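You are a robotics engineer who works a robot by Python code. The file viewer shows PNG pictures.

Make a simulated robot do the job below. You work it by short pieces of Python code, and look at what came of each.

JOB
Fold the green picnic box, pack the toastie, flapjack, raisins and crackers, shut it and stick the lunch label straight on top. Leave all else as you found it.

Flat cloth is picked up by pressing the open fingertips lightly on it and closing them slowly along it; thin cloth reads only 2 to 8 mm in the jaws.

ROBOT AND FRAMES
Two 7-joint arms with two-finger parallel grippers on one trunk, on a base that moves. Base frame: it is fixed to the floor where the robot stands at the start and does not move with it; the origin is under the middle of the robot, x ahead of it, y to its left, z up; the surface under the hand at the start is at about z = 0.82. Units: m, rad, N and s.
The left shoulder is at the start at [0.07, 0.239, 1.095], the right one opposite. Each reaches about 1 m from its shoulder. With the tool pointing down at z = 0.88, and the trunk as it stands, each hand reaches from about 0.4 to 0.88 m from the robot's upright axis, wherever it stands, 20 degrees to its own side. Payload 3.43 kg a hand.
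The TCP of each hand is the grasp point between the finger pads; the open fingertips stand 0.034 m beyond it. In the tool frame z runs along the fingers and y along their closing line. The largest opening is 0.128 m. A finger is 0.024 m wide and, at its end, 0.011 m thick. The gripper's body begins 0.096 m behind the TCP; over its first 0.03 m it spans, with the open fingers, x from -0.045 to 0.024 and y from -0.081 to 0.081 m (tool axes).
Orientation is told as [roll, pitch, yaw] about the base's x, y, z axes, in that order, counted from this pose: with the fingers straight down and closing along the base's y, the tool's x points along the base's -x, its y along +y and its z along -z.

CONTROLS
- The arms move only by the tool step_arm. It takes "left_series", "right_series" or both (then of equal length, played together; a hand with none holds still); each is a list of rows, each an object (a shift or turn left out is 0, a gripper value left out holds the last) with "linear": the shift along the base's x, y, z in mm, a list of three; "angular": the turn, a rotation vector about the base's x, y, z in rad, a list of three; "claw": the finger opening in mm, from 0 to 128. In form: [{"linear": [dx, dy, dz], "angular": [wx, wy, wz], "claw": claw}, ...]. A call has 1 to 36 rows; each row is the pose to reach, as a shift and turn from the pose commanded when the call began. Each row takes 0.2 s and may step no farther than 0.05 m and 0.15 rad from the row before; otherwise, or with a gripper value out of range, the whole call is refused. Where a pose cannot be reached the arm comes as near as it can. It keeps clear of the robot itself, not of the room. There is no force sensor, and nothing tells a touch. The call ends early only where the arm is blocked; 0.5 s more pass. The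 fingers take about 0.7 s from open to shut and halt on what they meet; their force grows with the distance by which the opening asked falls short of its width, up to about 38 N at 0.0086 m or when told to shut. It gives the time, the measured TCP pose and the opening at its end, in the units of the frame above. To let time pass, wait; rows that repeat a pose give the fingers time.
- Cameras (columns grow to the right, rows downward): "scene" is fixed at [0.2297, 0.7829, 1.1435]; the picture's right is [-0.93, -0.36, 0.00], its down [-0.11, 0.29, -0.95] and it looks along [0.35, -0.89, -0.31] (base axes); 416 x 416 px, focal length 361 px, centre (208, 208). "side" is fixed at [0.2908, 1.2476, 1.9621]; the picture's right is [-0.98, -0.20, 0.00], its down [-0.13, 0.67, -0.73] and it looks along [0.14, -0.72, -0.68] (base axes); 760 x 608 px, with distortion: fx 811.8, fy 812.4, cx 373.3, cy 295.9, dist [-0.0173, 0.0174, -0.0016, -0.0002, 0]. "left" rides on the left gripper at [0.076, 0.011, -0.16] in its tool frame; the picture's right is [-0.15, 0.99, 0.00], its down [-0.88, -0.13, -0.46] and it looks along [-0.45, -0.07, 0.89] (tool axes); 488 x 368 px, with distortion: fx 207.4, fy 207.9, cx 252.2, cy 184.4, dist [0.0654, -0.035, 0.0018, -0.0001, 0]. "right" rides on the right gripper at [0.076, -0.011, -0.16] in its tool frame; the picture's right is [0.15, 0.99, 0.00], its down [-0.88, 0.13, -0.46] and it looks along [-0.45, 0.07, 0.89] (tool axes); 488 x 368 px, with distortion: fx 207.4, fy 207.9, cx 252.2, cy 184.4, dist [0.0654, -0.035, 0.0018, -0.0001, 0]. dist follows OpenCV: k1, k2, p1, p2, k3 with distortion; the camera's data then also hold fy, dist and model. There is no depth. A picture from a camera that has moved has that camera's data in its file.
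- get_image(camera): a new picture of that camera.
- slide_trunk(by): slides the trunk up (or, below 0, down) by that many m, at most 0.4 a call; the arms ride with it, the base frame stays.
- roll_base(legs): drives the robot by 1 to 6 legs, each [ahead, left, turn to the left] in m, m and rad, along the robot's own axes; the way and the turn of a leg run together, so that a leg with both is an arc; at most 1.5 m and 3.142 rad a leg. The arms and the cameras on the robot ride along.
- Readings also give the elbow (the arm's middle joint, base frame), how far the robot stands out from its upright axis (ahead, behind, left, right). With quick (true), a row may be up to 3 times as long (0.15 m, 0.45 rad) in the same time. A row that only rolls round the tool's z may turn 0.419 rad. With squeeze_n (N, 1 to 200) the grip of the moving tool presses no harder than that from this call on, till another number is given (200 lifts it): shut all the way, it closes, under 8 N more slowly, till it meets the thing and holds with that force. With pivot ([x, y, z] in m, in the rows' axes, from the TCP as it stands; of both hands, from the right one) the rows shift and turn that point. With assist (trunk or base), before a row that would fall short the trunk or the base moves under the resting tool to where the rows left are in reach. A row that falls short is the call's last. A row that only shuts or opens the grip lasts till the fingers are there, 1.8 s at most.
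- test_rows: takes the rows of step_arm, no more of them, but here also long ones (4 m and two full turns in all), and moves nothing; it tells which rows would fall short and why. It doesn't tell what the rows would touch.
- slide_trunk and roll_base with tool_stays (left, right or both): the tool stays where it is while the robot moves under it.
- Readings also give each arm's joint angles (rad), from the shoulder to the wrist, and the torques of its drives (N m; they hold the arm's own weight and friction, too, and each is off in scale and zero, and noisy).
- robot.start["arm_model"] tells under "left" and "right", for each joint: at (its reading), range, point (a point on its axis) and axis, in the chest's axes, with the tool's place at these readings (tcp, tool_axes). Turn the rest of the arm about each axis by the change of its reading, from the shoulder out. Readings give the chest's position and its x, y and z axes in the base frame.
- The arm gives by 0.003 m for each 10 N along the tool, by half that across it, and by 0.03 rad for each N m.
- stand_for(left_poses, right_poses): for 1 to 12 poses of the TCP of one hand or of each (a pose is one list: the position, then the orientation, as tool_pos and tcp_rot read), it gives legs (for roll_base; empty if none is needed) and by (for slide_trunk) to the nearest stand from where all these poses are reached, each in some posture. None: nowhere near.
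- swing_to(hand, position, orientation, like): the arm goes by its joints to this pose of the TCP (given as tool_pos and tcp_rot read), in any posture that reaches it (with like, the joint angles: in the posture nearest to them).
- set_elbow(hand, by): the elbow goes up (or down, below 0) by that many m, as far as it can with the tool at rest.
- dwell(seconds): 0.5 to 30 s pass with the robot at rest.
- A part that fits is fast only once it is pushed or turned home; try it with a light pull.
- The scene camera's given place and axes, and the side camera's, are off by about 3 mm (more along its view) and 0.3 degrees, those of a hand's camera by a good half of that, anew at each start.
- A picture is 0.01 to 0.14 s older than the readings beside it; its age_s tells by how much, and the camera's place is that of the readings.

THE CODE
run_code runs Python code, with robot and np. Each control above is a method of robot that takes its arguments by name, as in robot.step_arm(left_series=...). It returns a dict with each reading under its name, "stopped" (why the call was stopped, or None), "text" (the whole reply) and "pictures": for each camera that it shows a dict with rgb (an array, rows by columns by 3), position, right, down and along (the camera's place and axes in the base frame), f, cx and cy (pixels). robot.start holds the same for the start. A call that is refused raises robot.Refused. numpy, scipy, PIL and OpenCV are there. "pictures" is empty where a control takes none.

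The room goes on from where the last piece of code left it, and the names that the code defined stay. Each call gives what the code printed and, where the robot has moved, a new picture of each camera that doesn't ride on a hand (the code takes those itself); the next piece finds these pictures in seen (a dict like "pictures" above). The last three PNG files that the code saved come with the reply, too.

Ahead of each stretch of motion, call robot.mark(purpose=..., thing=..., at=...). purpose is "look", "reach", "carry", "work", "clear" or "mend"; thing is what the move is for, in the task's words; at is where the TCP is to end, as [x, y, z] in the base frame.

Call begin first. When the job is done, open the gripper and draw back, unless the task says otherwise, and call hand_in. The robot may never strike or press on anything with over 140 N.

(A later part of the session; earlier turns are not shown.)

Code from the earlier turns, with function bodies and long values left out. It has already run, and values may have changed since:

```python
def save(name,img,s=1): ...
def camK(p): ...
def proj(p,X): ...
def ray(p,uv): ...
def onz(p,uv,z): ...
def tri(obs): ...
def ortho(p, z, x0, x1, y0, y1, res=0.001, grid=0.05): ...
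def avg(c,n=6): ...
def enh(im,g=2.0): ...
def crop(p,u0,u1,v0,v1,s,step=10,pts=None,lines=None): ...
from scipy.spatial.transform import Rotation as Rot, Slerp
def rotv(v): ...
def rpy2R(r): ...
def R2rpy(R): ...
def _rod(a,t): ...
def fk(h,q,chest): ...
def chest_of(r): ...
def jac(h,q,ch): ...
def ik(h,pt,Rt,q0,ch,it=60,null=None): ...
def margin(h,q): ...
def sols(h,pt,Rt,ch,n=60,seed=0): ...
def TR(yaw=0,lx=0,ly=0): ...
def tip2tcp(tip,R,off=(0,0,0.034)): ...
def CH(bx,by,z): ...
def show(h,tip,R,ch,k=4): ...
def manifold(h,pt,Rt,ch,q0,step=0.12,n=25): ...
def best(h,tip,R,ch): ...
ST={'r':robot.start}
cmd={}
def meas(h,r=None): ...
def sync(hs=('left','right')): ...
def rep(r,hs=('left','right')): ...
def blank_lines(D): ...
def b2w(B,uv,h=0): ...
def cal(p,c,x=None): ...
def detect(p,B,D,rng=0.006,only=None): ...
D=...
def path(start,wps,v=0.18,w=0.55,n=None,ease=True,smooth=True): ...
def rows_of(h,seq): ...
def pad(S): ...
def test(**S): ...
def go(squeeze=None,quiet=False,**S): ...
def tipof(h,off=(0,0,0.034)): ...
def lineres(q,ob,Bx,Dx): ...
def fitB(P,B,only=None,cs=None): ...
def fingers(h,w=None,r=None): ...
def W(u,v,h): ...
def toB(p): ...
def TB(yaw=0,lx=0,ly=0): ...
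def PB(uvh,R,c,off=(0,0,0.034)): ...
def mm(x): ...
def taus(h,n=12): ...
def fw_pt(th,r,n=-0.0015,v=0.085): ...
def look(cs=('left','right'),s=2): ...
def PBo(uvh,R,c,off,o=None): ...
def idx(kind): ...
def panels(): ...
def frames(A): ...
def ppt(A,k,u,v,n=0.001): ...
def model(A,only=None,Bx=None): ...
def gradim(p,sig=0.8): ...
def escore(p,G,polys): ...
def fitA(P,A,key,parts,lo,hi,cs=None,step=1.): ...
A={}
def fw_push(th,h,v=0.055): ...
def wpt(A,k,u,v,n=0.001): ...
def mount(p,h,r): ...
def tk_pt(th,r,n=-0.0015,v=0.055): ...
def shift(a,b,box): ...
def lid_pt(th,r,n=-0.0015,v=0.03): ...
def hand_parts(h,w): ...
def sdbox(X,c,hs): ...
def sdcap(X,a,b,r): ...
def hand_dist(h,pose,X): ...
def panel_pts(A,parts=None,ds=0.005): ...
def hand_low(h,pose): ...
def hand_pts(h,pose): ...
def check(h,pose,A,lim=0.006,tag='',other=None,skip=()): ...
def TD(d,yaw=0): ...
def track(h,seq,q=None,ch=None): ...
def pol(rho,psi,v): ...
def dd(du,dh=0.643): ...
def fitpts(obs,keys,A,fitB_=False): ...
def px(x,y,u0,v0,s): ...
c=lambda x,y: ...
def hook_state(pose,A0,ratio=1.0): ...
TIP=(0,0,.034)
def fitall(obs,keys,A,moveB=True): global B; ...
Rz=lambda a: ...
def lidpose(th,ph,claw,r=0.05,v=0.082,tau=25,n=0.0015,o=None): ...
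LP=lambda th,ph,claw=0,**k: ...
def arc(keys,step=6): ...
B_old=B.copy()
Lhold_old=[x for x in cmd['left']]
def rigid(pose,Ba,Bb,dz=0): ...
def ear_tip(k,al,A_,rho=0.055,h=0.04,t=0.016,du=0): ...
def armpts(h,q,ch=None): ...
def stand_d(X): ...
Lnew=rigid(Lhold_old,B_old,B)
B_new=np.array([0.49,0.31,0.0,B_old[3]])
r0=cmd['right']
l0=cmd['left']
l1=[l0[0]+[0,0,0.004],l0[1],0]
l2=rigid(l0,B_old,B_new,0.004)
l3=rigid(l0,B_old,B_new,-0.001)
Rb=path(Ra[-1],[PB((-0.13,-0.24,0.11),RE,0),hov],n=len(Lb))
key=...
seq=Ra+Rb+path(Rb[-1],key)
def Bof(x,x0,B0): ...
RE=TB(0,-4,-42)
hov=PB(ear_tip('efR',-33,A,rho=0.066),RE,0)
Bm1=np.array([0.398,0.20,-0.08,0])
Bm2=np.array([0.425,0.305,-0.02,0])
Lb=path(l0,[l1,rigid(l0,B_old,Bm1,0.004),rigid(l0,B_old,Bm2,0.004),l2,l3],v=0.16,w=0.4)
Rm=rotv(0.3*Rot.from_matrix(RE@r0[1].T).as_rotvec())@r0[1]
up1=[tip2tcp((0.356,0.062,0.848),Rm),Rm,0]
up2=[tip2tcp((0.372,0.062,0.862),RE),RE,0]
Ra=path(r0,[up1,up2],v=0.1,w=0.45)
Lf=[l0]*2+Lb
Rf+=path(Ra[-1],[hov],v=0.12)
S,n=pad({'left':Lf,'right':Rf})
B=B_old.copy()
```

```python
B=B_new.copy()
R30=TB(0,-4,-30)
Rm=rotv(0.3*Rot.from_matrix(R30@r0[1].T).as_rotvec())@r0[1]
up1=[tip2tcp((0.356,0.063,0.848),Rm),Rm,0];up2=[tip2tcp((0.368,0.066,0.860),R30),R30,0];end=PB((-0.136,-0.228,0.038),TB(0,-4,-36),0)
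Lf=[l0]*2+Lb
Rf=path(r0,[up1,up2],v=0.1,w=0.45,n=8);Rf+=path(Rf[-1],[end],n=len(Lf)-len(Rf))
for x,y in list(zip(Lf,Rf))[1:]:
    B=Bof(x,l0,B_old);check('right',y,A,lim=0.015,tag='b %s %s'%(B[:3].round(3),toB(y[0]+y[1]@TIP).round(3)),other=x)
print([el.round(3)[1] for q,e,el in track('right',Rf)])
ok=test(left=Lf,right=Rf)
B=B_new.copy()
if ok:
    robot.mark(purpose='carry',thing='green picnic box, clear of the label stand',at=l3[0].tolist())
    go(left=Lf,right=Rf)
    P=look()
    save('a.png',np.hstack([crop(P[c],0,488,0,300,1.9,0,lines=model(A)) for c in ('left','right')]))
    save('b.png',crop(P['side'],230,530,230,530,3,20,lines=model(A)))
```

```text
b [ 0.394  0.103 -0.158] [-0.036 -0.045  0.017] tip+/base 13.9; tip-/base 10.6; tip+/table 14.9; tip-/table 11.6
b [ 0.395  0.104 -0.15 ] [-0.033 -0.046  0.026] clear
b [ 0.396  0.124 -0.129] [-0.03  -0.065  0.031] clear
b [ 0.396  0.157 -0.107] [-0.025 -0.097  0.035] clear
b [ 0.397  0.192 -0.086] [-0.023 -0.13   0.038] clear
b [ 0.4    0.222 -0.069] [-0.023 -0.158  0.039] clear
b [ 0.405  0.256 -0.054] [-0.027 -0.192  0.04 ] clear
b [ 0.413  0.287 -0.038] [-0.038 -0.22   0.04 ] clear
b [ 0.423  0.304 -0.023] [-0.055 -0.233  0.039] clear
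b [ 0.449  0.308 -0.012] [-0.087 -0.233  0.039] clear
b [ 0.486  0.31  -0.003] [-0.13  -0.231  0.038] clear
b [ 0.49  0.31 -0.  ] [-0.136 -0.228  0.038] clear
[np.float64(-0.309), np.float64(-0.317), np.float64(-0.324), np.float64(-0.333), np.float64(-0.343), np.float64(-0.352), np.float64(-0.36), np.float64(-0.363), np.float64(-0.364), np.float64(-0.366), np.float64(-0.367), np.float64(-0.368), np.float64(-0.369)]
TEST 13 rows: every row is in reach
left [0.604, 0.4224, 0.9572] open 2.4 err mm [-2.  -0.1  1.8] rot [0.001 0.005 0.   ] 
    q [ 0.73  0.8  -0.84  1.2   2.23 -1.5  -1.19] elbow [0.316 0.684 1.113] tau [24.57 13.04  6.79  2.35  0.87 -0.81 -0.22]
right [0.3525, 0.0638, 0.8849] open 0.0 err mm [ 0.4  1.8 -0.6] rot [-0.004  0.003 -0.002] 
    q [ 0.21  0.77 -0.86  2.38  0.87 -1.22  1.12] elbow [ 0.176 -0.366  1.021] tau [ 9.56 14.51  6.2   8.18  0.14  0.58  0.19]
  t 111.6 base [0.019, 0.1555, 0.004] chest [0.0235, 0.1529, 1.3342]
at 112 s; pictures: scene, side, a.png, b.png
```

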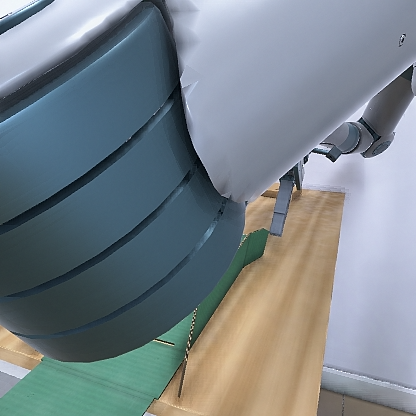

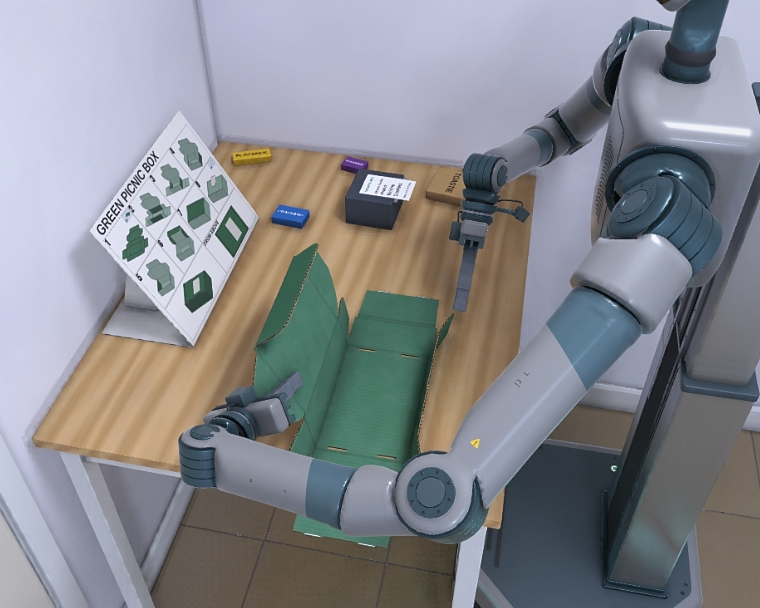

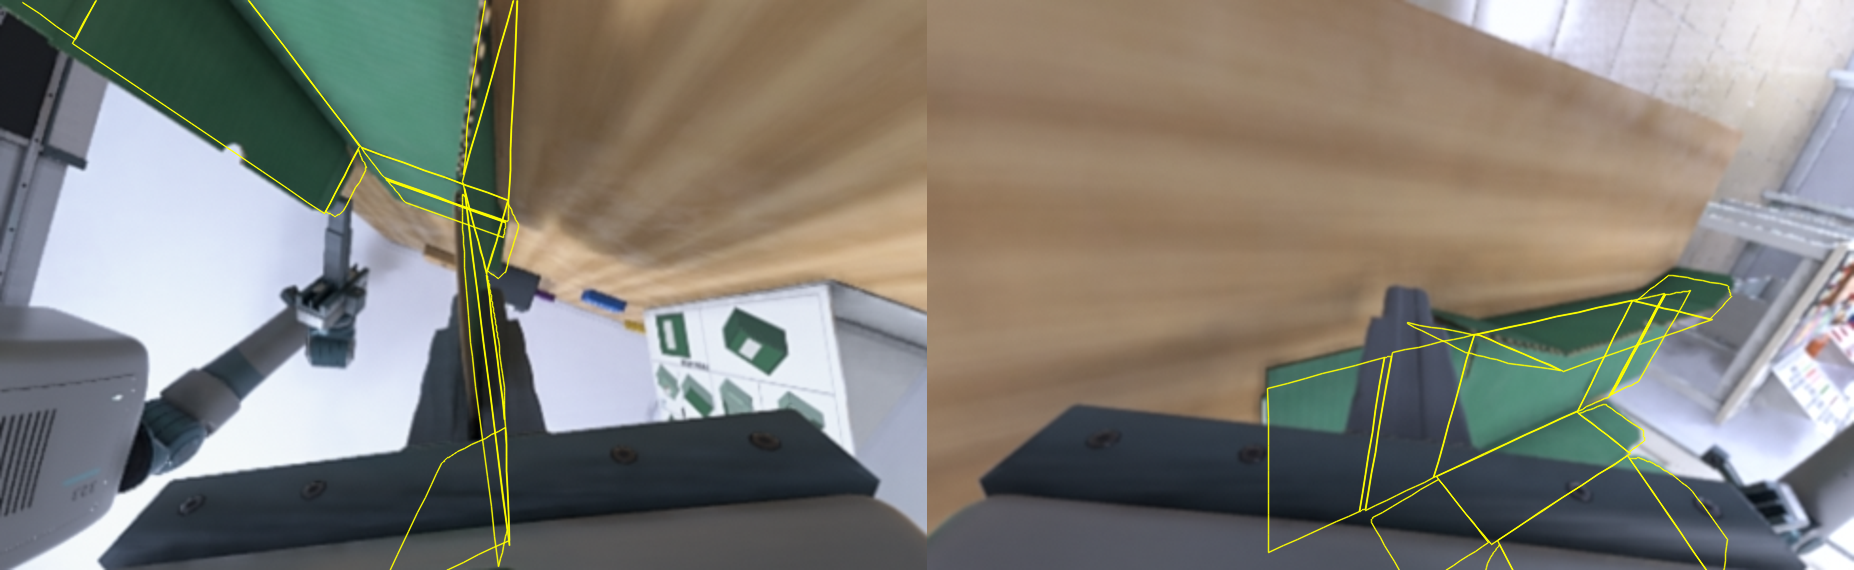

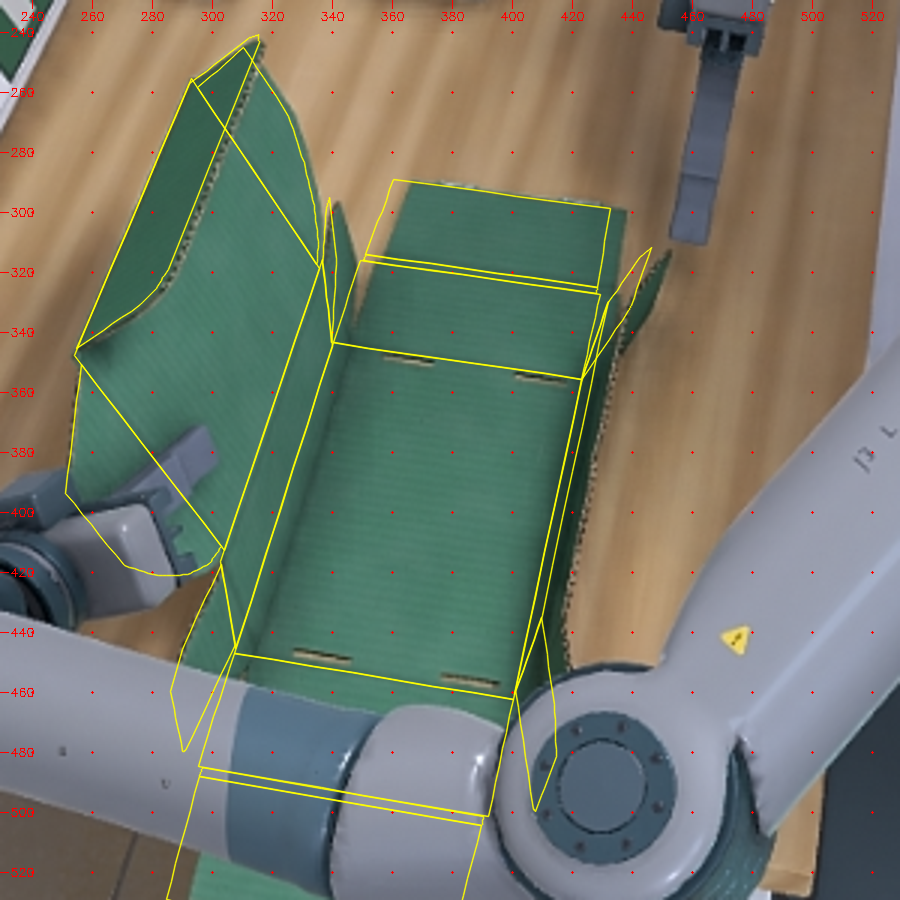

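```python
Sd=P['side'];pp=lambda x,y:px(x,y,230,230,3)
obs=[(Sd,pp(412,183),'innR',(.076,-.288)),(Sd,pp(626,211),'innR',(-.076,-.288)),(Sd,pp(670,251),'efR',(-.1415,-.2)),(Sd,pp(339,200),'ebR',(.1415,-.2)),(P['right'],px(1267-927,367,0,0,1.9),'innR',(-.076,-.288))]
for nm,uv in dict(rb0=(385,357),rb1=(433,364),rf0=(515,375),rf1=(565,381),lb0=(293,652),lb1=(351,661),lf0=(441,675),lf1=(500,685)).items(): print(nm,toB(onz(Sd,pp(*uv),0.8225)).round(4))
A.update(back=80,lid=-17)
B[0]-=0.01
fitall(obs,['efR','ebR'],A)
fitA(P,A,'front',['front','efR'],70,90,('side','right','scene','left'))
save('a.png',np.hstack([crop(P[c],0,488,0,300,1.9,0,lines=model(A)) for c in ('left','right')]))
save('b.png',crop(P['side'],230,530,230,530,3,0,lines=model(A)))
```

```text
rb0 [ 0.045 -0.119  0.003]
rb1 [ 0.014 -0.119  0.003]
rf0 [-0.039 -0.12   0.003]
rf1 [-0.072 -0.121  0.003]
lb0 [0.048 0.12  0.003]
lb1 [0.014 0.119 0.003]
lf0 [-0.038  0.119  0.003]
lf1 [-0.073  0.119  0.003]
[0.4778, 0.3101, -0.0036, 0.8225] {'efR': -15.9, 'ebR': -10.4} [ 0.  -0.6  0.9  0.   0.  -0.1  0.   0.4  0.3  0.6]
front 80.0 {'side': 81.0, 'right': 79.0, 'scene': 80.0, 'left': 81.0}
at 112 s; pictures: a.png, b.png
```

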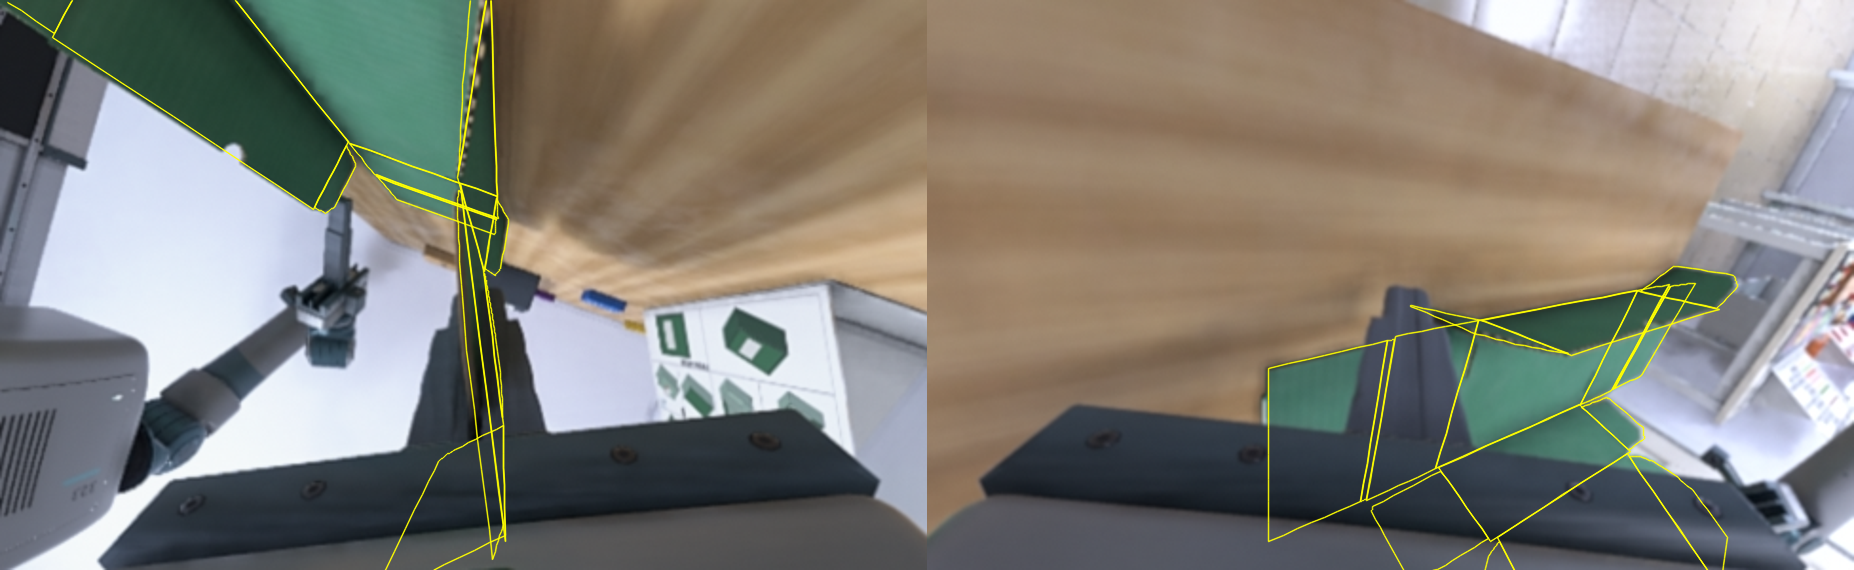

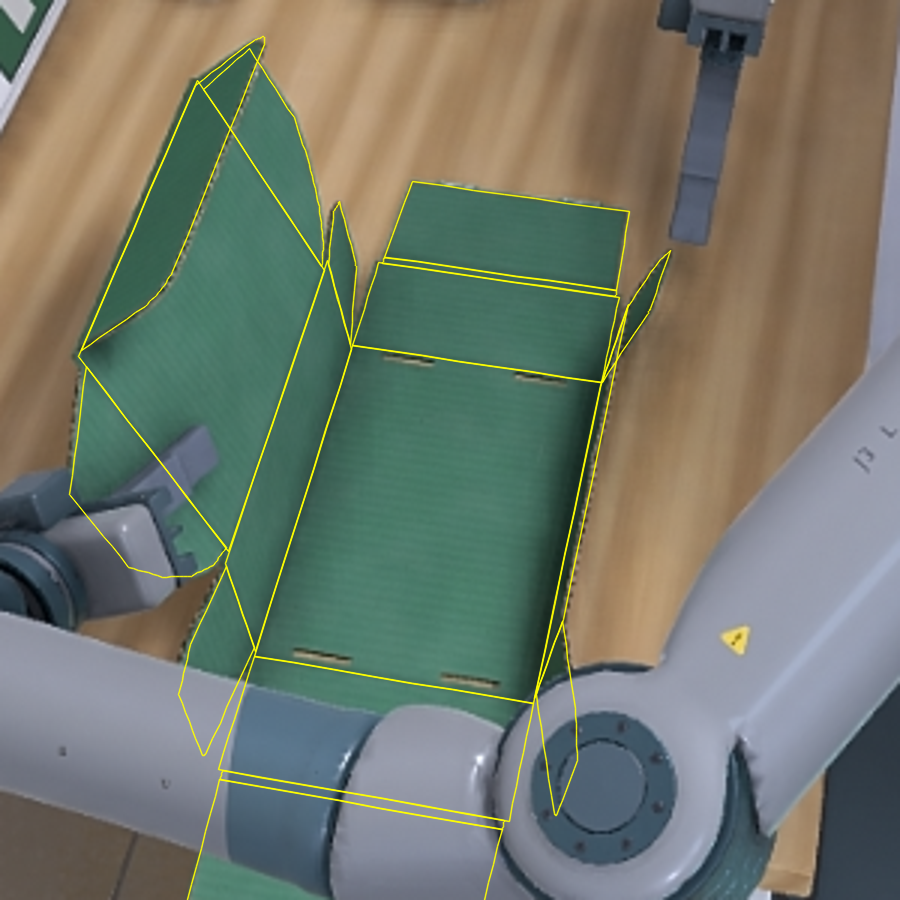

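```python
A.update(back=79,lid=-16)
lp=[cmd['left'][0]+[0,0,-0.004],cmd['left'][1],0]
wp=[PB((-0.146,-0.205,0.036),TB(0,-4,-38),0),PB(ear_tip('efR',-24,A,rho=0.058),RE,0)]+[PB(ear_tip('efR',a_,A),RE,0) for a_ in range(0,161,16)]
Rf=path(cmd['right'],wp,v=0.09,w=0.4)
for x in Rf[:5]: check('right',x,A,lim=0.01,tag=str(toB(x[0]+x[1]@TIP).round(3)))
check('right',Rf[-1],{**A,'efR':155},lim=0.015,tag='end',other=lp)
if test(right=Rf,left=[lp]):
    robot.mark(purpose='work',thing='front right ear of the green picnic box',at=Rf[-1][0].tolist())
    go(right=Rf,left=[lp])
    A.update(efR=150,front=72)
    P=look()
    save('a.png',np.hstack([crop(P[c],0,488,0,300,1.9,0,lines=model(A)) for c in ('left','right')]))
    save('b.png',np.hstack([crop(P['side'],330,500,260,430,5,20,lines=model(A)),crop(P['side'],330,500,260,430,5,0)]))
```

```text
[-0.133 -0.223  0.038] clear
[-0.145 -0.21   0.036] clear
[-0.144 -0.194  0.035] clear
[-0.135 -0.175  0.034] clear
[-0.123 -0.17   0.034] tip+/efR 1.3; fing+/efR 1.9; tip-/efR 0.2; fing-/efR 0.3
end tip+/efR -0.2; fing+/efR 10.6; tip-/efR 1.9; fing-/efR 13.4
TEST 16 rows: every row is in reach
left [0.6044, 0.4214, 0.9573] open 2.4 err mm [-1.6 -1.1  5.9] rot [-0.002  0.005 -0.002] 
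    q [ 0.73  0.8  -0.84  1.19  2.23 -1.51 -1.19] elbow [0.318 0.679 1.114] tau [20.06 14.08  3.28  0.85 -0.69 -0.79 -0.18]
right [0.4224, 0.2101, 0.8926] open 0.0 err mm [ 0.8 -0.6  0.9] rot [-0.002 -0.001  0.001] 
    q [ 0.38  0.41 -0.95  2.12  0.83 -1.26  1.16] elbow [ 0.258 -0.233  0.969] tau [16.44  2.01  4.33  8.39 -0.01  0.83  0.32]
  t 115.3 base [0.019, 0.1554, 0.004] chest [0.0234, 0.153, 1.3342]
at 116 s; pictures: scene, side, a.png, b.png
```

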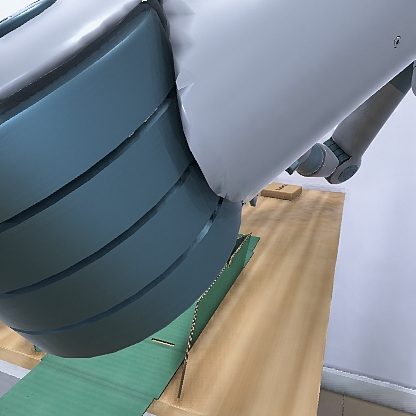

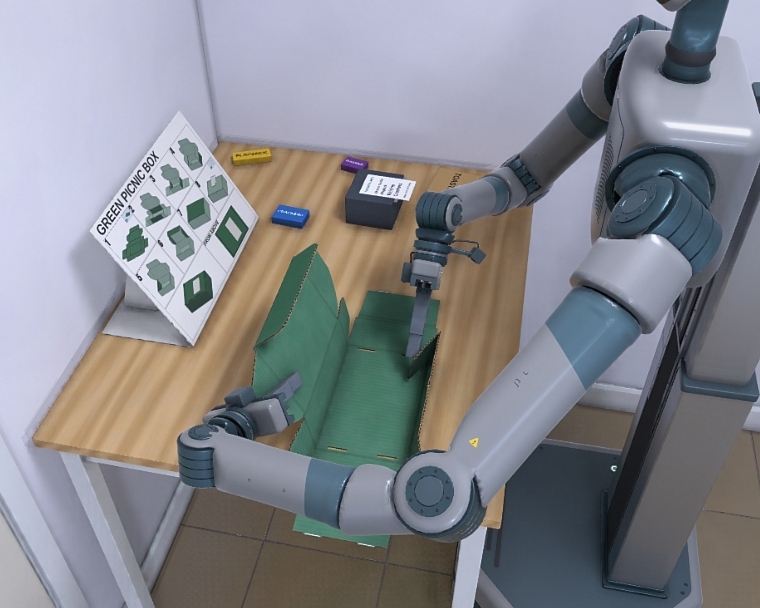

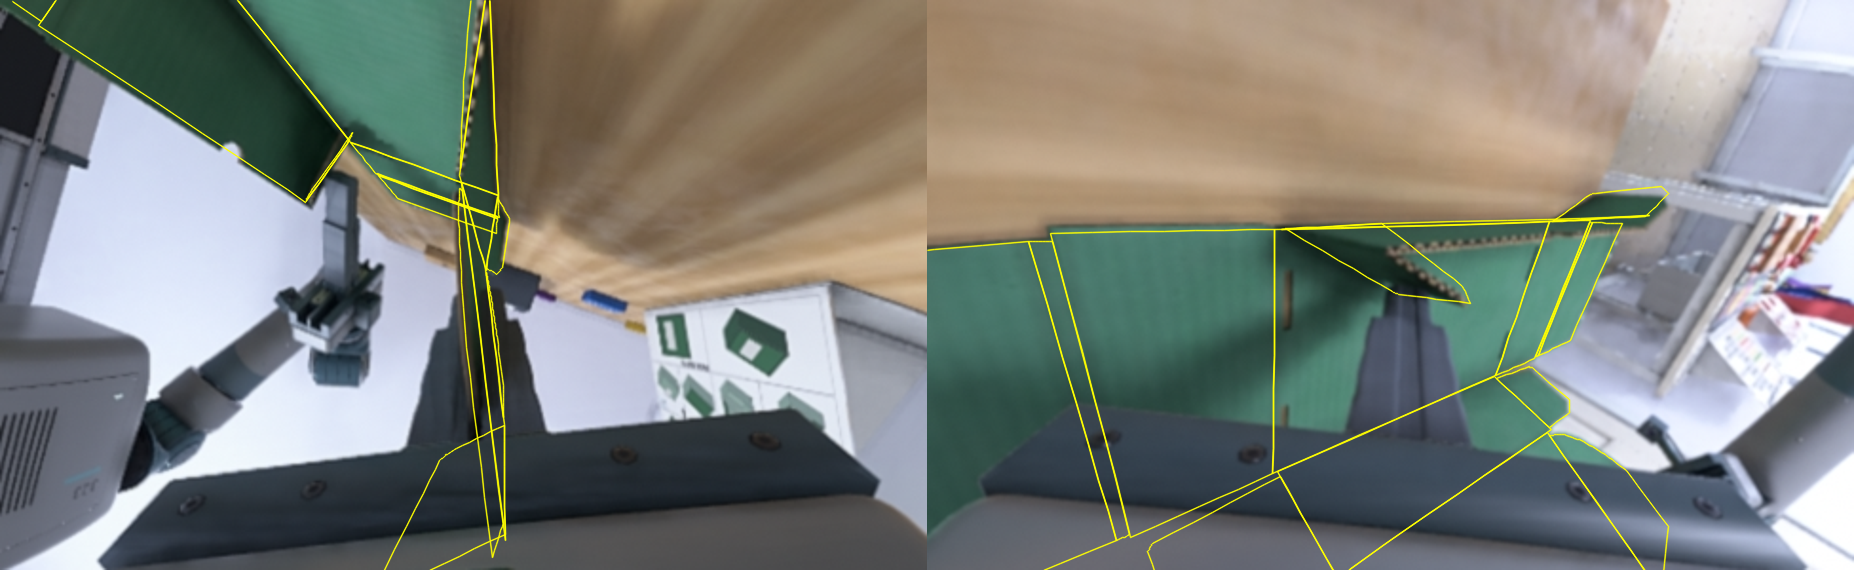

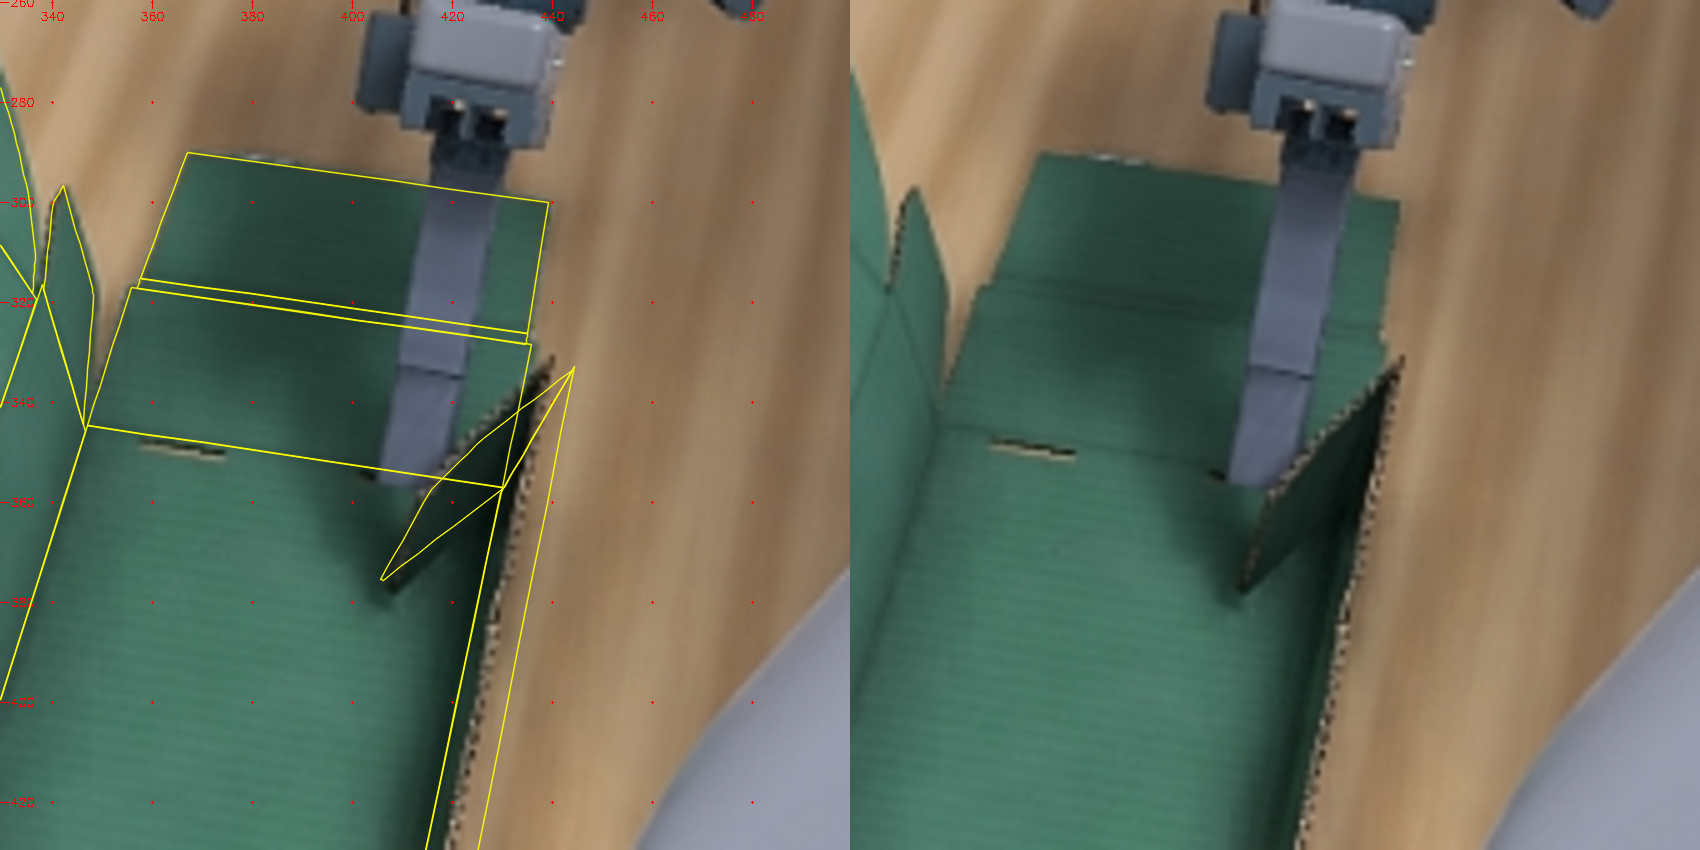

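```python
fitA(P,A,'front',['front'],70,90,('side','right','scene','left'));fitA(P,A,'efR',['efR'],130,170,('side','right'))
A['front']=80
wp=[PB(ear_tip('efR',a_,A),RE,0) for a_ in (135,110)]+[PB(x,RE,0) for x in [(-0.022,-0.155,0.046),(0.03,-0.215,0.044),(0.09,-0.232,0.04),(0.125,-0.218,0.037)]]+[PB(ear_tip('ebR',-22,A,rho=0.06),RE,0)]
Rf=path(cmd['right'],wp,v=0.15,w=0.4)
for x in Rf[3:]: check('right',x,{**A,'efR':80},lim=0.015,tag=str(toB(x[0]+x[1]@TIP).round(3)))
if test(right=Rf):
    robot.mark(purpose='reach',thing='back right ear of the green picnic box',at=Rf[-1][0].tolist())
    go(right=Rf)
    P=look()
    fitA(P,A,'efR',['efR'],50,130,('side','right','left'))
    save('a.png',np.hstack([crop(P[c],0,488,0,300,1.9,0,lines=model(A)) for c in ('left','right')]))
    save('b.png',np.hstack([crop(P['side'],300,470,240,410,5,20,lines=model(A)),crop(P['side'],300,470,240,410,5,0)]))
```

```text
front 78.0 {'side': 79.0, 'right': 79.0, 'scene': 80.0, 'left': 78.0}
efR 155.0 {'side': 156.0, 'right': 170.0}
[-0.016 -0.166  0.046] clear
[ 0.001 -0.191  0.045] clear
[ 0.022 -0.21   0.044] clear
[ 0.046 -0.222  0.043] clear
[ 0.075 -0.231  0.041] clear
[ 0.105 -0.23   0.039] clear
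[ 0.125 -0.216  0.037] tip+/ebR 12.4
[ 0.127 -0.19   0.034] tip+/ebR 6.5; fing+/ebR 12.5; tip-/ebR 9.3
[ 0.127 -0.172  0.033] tip+/ebR 6.6; fing+/ebR 6.0; tip-/ebR 6.6; fing-/ebR 5.8
TEST 12 rows: every row is in reach
left [0.6049, 0.4216, 0.9572] open 2.4 err mm [-1.1 -0.9  5.8] rot [-0.002  0.005  0.003] 
    q [ 0.73  0.8  -0.84  1.19  2.23 -1.5  -1.19] elbow [0.319 0.68  1.112] tau [20.04 14.97  2.91  1.63 -0.6  -0.97 -0.15]
right [0.6023, 0.1156, 0.8763] open 0.0 err mm [ 0.2  0.7 -1.9] rot [-0.001 -0.    -0.   ] 
    q [ 0.61  0.48 -0.84  1.65  1.25 -1.18  0.71] elbow [ 0.332 -0.262  1.026] tau [26.57  6.19  7.25  7.63  0.37  0.6   0.35]
  t 118.4 base [0.019, 0.1554, 0.004] chest [0.0261, 0.1529, 1.3343]
efR 77.0 {'side': 77.0, 'right': 108.0, 'left': 50.0}
at 118 s; pictures: scene, side, a.png, b.png
```

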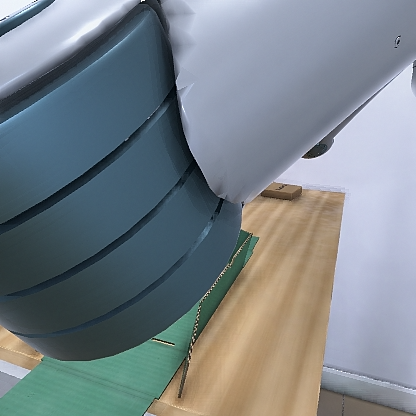

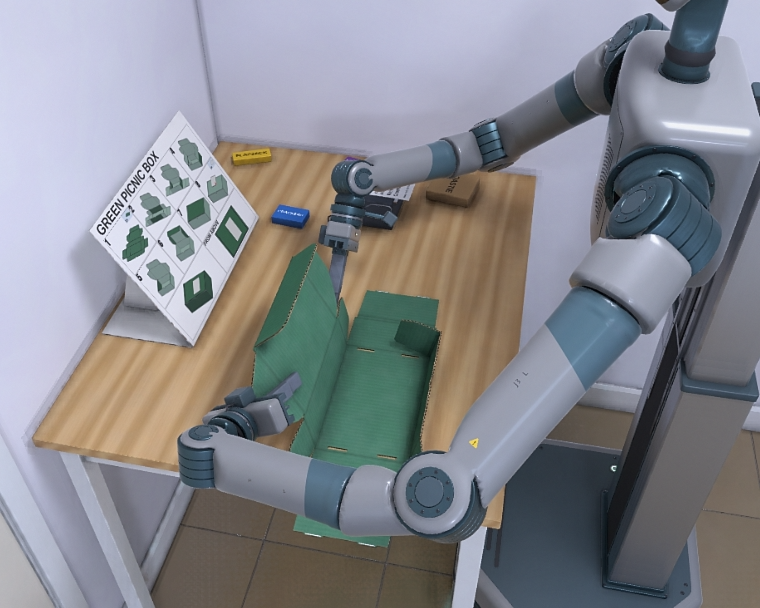

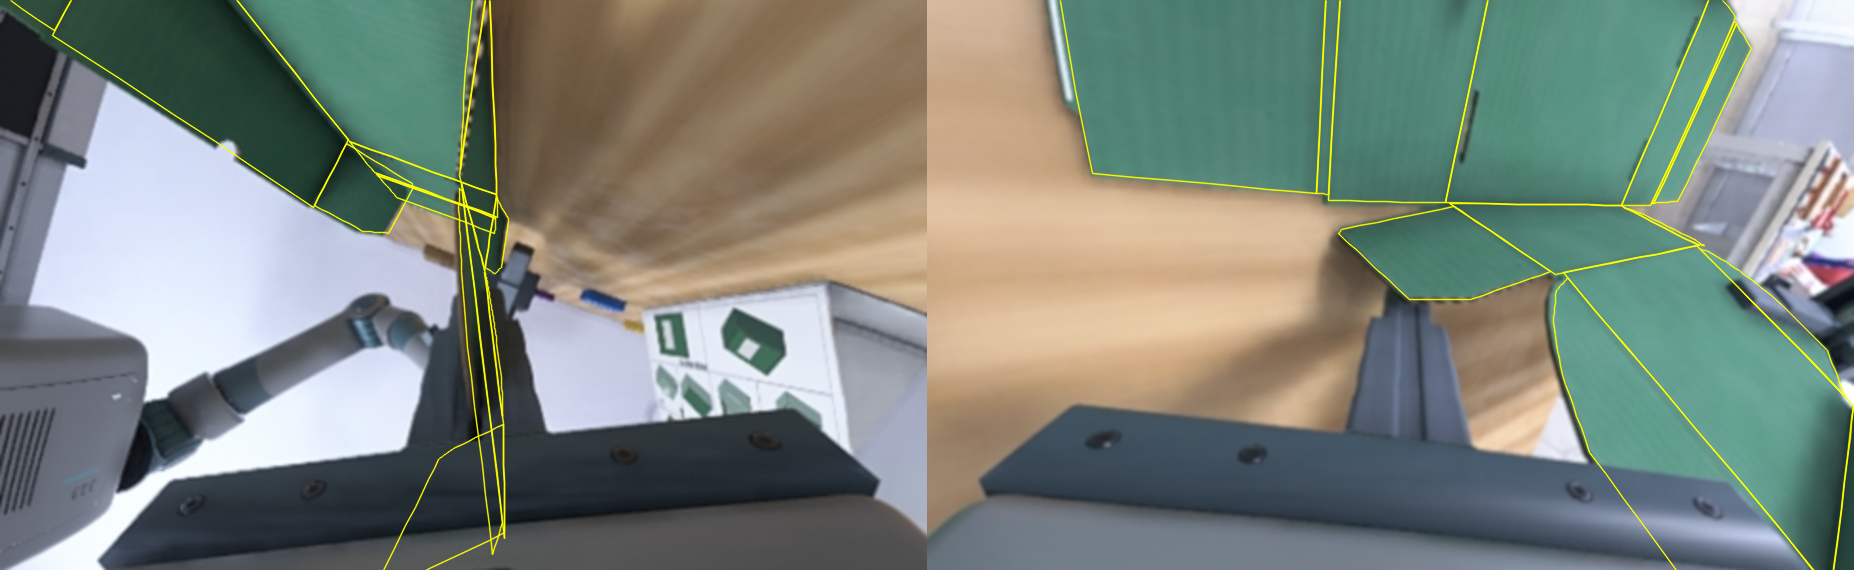

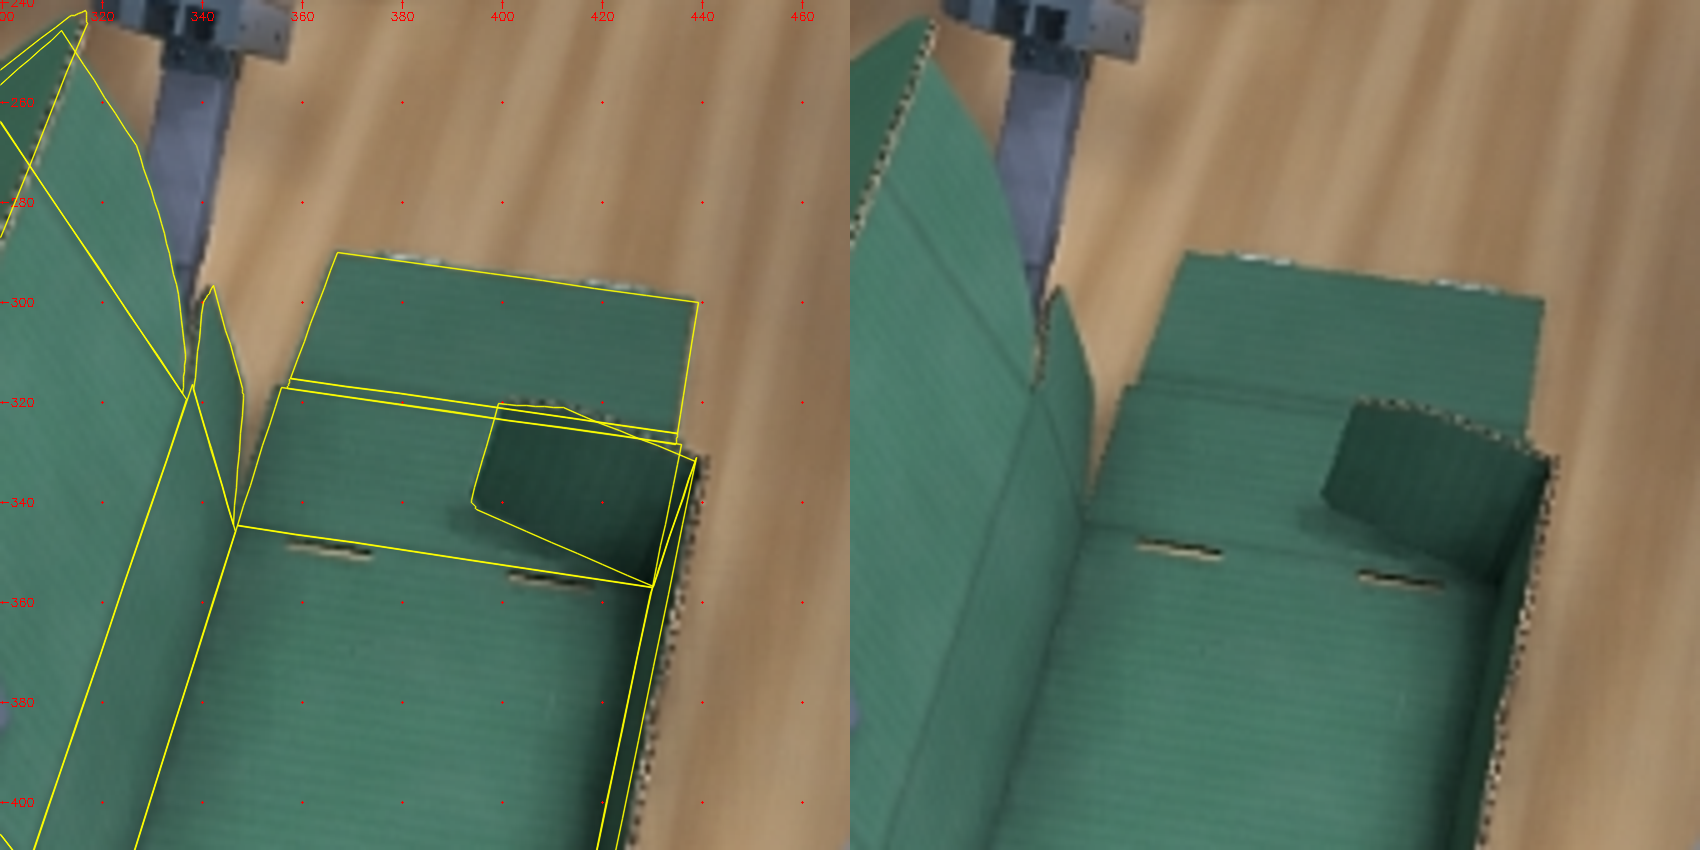

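```python
Lhold=[cmd['left'][0].copy(),cmd['left'][1].copy(),0]
def tiltpose(pose,ang,v0,dz=0,h0=0.003):
    ax=Rz(B[2])@[1,0,0];c_=W(0,v0,h0);R=rotv(ax*np.radians(ang));return [c_+R@(pose[0]+[0,0,dz]-c_),R@pose[1],pose[2]]
RS=TB(0,-4,-47)
Rs=path(cmd['right'],[PB(ear_tip('ebR',a_,A),RE,0) for a_ in np.linspace(0,162,11)],v=0.1,w=0.4)
check('right',Rs[-1],{**A,'ebR':157},lim=0.015,tag='end',other=Lhold)
for i in range(0,len(Rs),2): check('right',Rs[i],A,lim=0.015,tag='s%d'%i,skip=('ebR',))
wp=[PB(ear_tip('ebR',a_,A),RE,0) for a_ in (137,112)]+[PB((0.03,-0.16,0.048),RE,0),PB((0.02,-0.25,0.05),RE,0),PB((0.012,-0.308,0.04),RS,0),PB((0.01,-0.312,0.0165),RS,0)]
Rr=path(Rs[-1],wp,v=0.16,w=0.4)
for x in Rr: check('right',x,{**A,'ebR':78},lim=0.012,tag=str(toB(x[0]+x[1]@TIP).round(3)))
Lt=[tiltpose(Lhold,-6*f,0.19,0.004*min(1,3*f)) for f in (0.1,0.35,0.65,0.9,1)]
Lf=[Lhold]*(len(Rr)-2)+Lt
for (q,e,el) in track('right',Rs+Rr)[-4:]: X=armpts('right',q);print(q.round(2),round(e,4),el.round(3),margin('right',q).min().round(2),'stand %.3f'%stand_d(X))
if test(right=Rs+Rr,left=[Lhold]*len(Rs)+Lf):
    robot.mark(purpose='work',thing='back right ear of the green picnic box',at=Rs[-1][0].tolist())
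    go(right=Rs,quiet=True)
    P1=look();fitA(P1,A,'ebR',['ebR'],130,170,('side','right'))
    robot.mark(purpose='reach',thing='right side wall of the green picnic box',at=Rr[-1][0].tolist())
    go(right=Rr,left=Lf)
    A['ebR']=78
    P=look()
    save('b.png',np.hstack([crop(P['side'],300,470,240,410,5,20,lines=model(A)),crop(P['side'],300,470,240,410,5,0)]))
```

```text
end tip+/ebR 0.9; fing+/ebR 14.8; tip-/ebR 2.0
s0 clear
s2 clear
s4 clear
s6 clear
s8 clear
s10 clear
[ 0.045 -0.086  0.049] fing-/ebR -6.0
[ 0.034 -0.113  0.051] tip+/ebR -1.1; fing+/ebR -1.4; tip-/ebR -5.3; fing-/ebR -0.7
[ 0.031 -0.142  0.049] tip+/ebR -1.2; tip-/ebR 5.0
[ 0.029 -0.172  0.048] clear
[ 0.026 -0.202  0.049] clear
[ 0.022 -0.232  0.05 ] clear
[ 0.019 -0.262  0.05 ] clear
[ 0.014 -0.295  0.046] clear
[ 0.011 -0.31   0.034] clear
[ 0.01  -0.312  0.017] tip-/table 7.9
[ 0.41  0.77 -0.77  1.99  1.32 -1.11  0.75] 0.0 [ 0.239 -0.37   1.047] 0.52 stand 0.159
[ 0.35  0.84 -0.73  1.96  1.44 -1.06  0.62] 0.0 [ 0.217 -0.392  1.06 ] 0.55 stand 0.125
[ 0.31  0.86 -0.71  1.92  1.5  -1.02  0.52] 0.0 [ 0.204 -0.399  1.062] 0.59 stand 0.102
[ 0.3   0.85 -0.71  1.88  1.5  -1.01  0.48] 0.0 [ 0.2   -0.395  1.057] 0.63 stand 0.089
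TEST 24 rows: every row is in reach
ebR 156.0 {'side': 160.0, 'right': 156.0}
left [0.6034, 0.437, 0.9648] open 2.4 err mm [-2.7  0.3  2.1] rot [0.003 0.002 0.   ] 
    q [ 0.72  0.8  -0.82  1.11  2.32 -1.57 -1.27] elbow [0.317 0.68  1.11 ] tau [23.6  14.5   6.52  2.32  1.17 -0.85 -0.14]
right [0.4839, -0.0285, 0.86] open 0.0 err mm [-1.  -1.7  0.3] rot [-0.001  0.002 -0.001] 
    q [ 0.3   0.86 -0.71  1.9   1.5  -1.    0.49] elbow [ 0.199 -0.398  1.06 ] tau [15.86 17.44  7.28  7.05  0.45  0.47  0.34]
  t 124.3 base [0.019, 0.1555, 0.004] chest [0.0249, 0.1529, 1.3344]
at 124 s; pictures: scene, side, a.png, b.png
```

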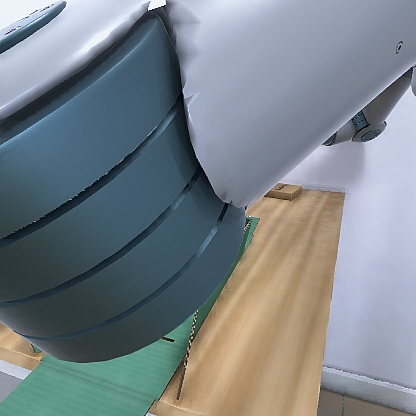

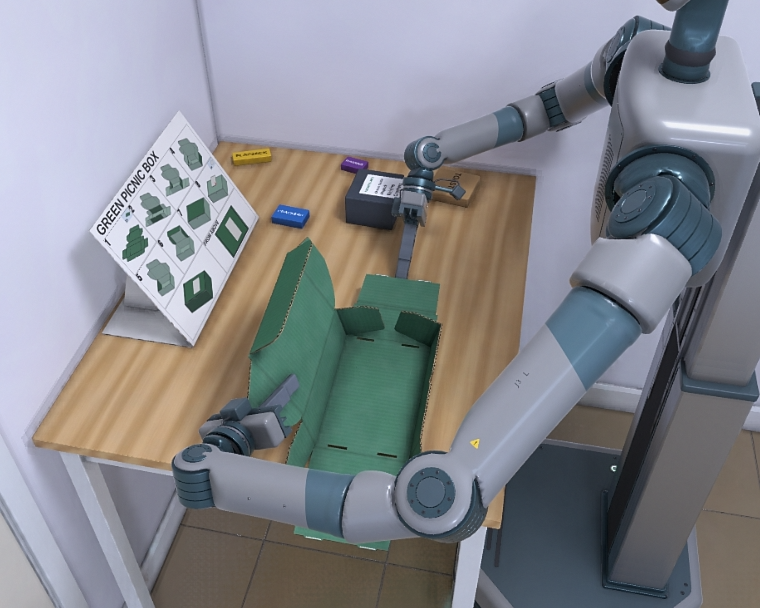

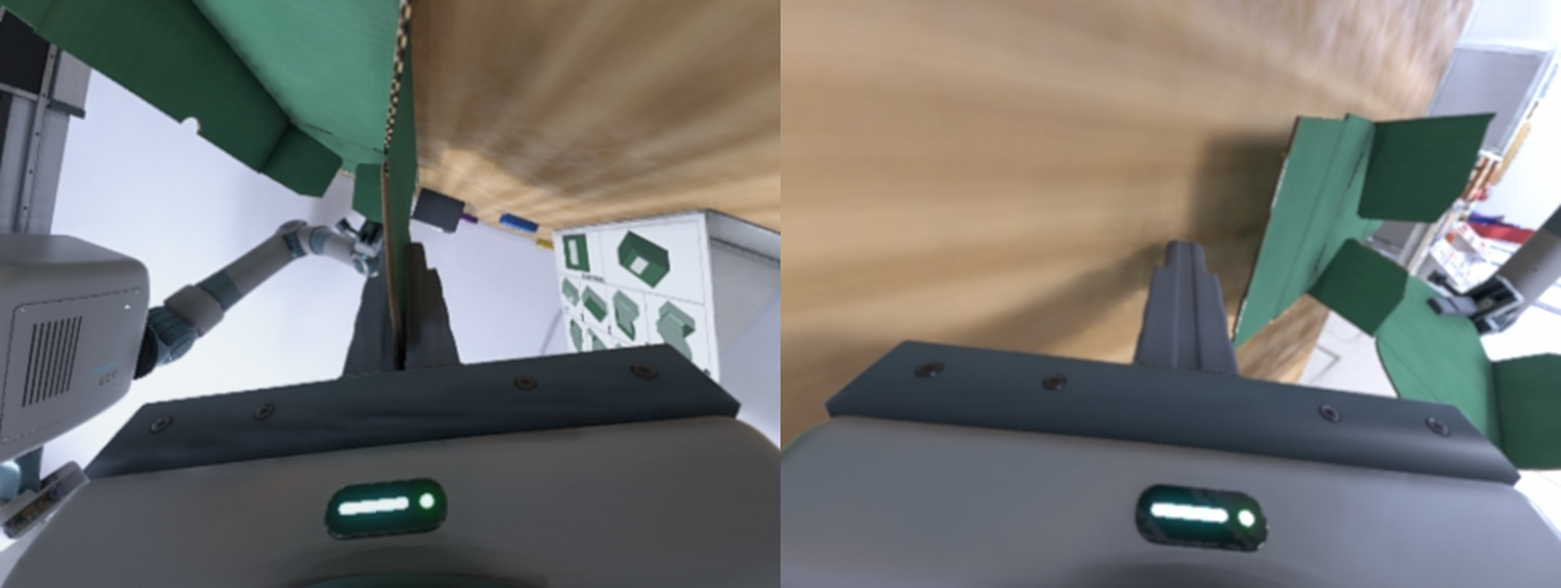

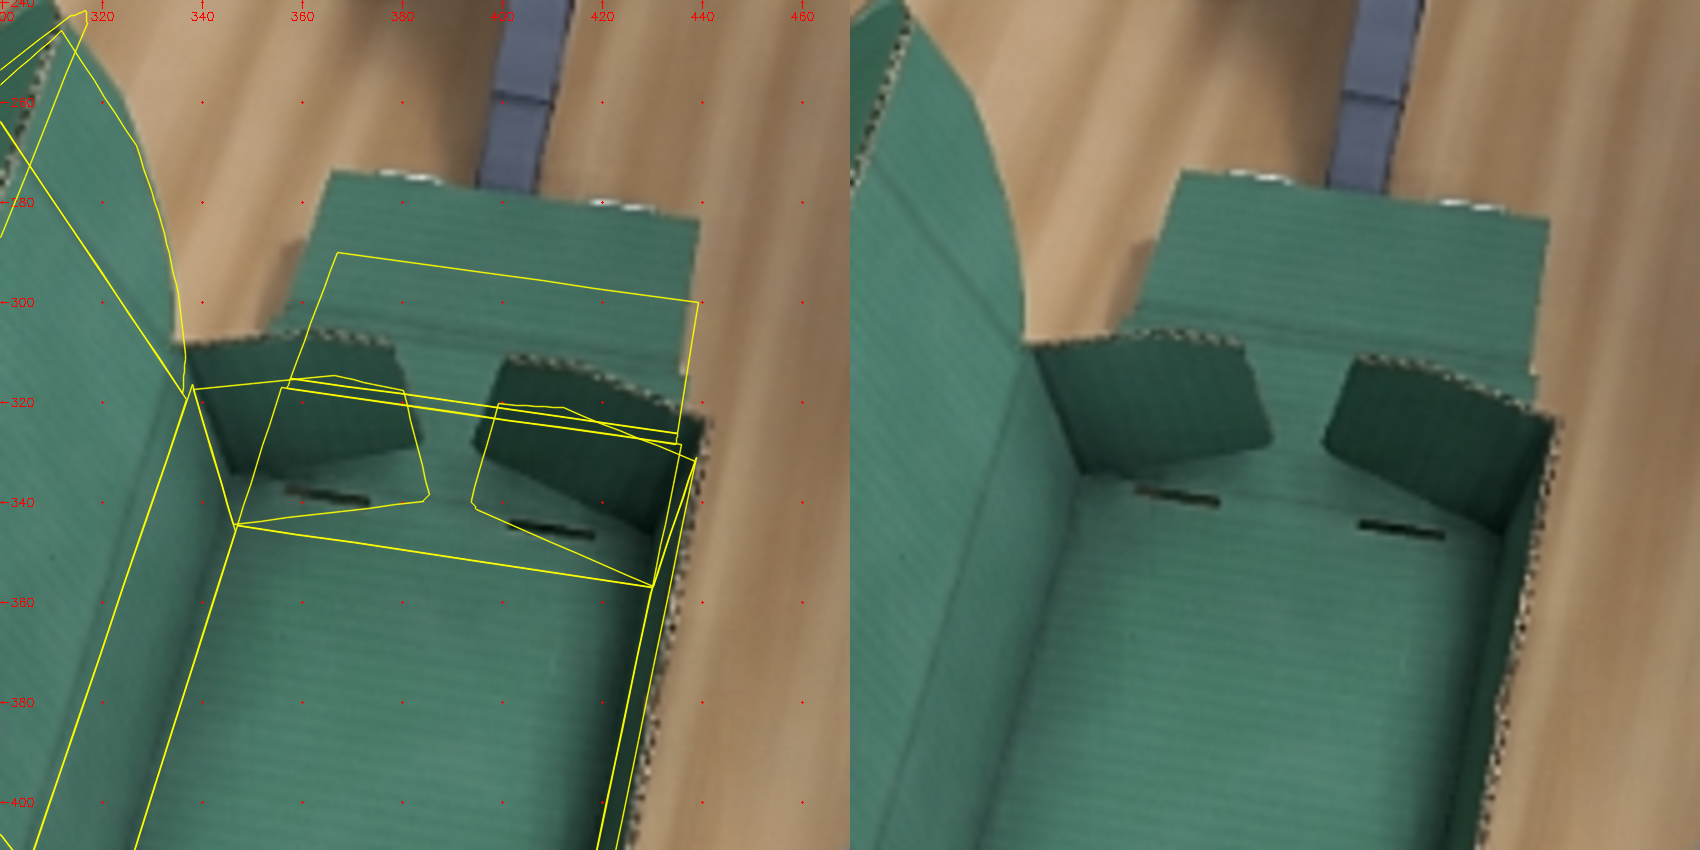

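```python
Sd=P['side'];Rc=P['right']
for a_,b_ in (((365.9,273.7),(282.6,215.8)),((439.5,283.5),(322,72.6))):
    X,r_=tri([(Sd,a_),(Rc,b_)]);print(toB(X).round(4),r_)
print(toB(tipof('right')).round(4))
save('a.png',crop(Rc,220,460,40,260,4,20))
```

```text
[ 0.074 -0.281  0.05 ] [2.8, 2.8]
[-0.075 -0.287  0.047] [0.2, 0.2]
[ 0.009 -0.314  0.017]
at 124 s; pictures: a.png
```

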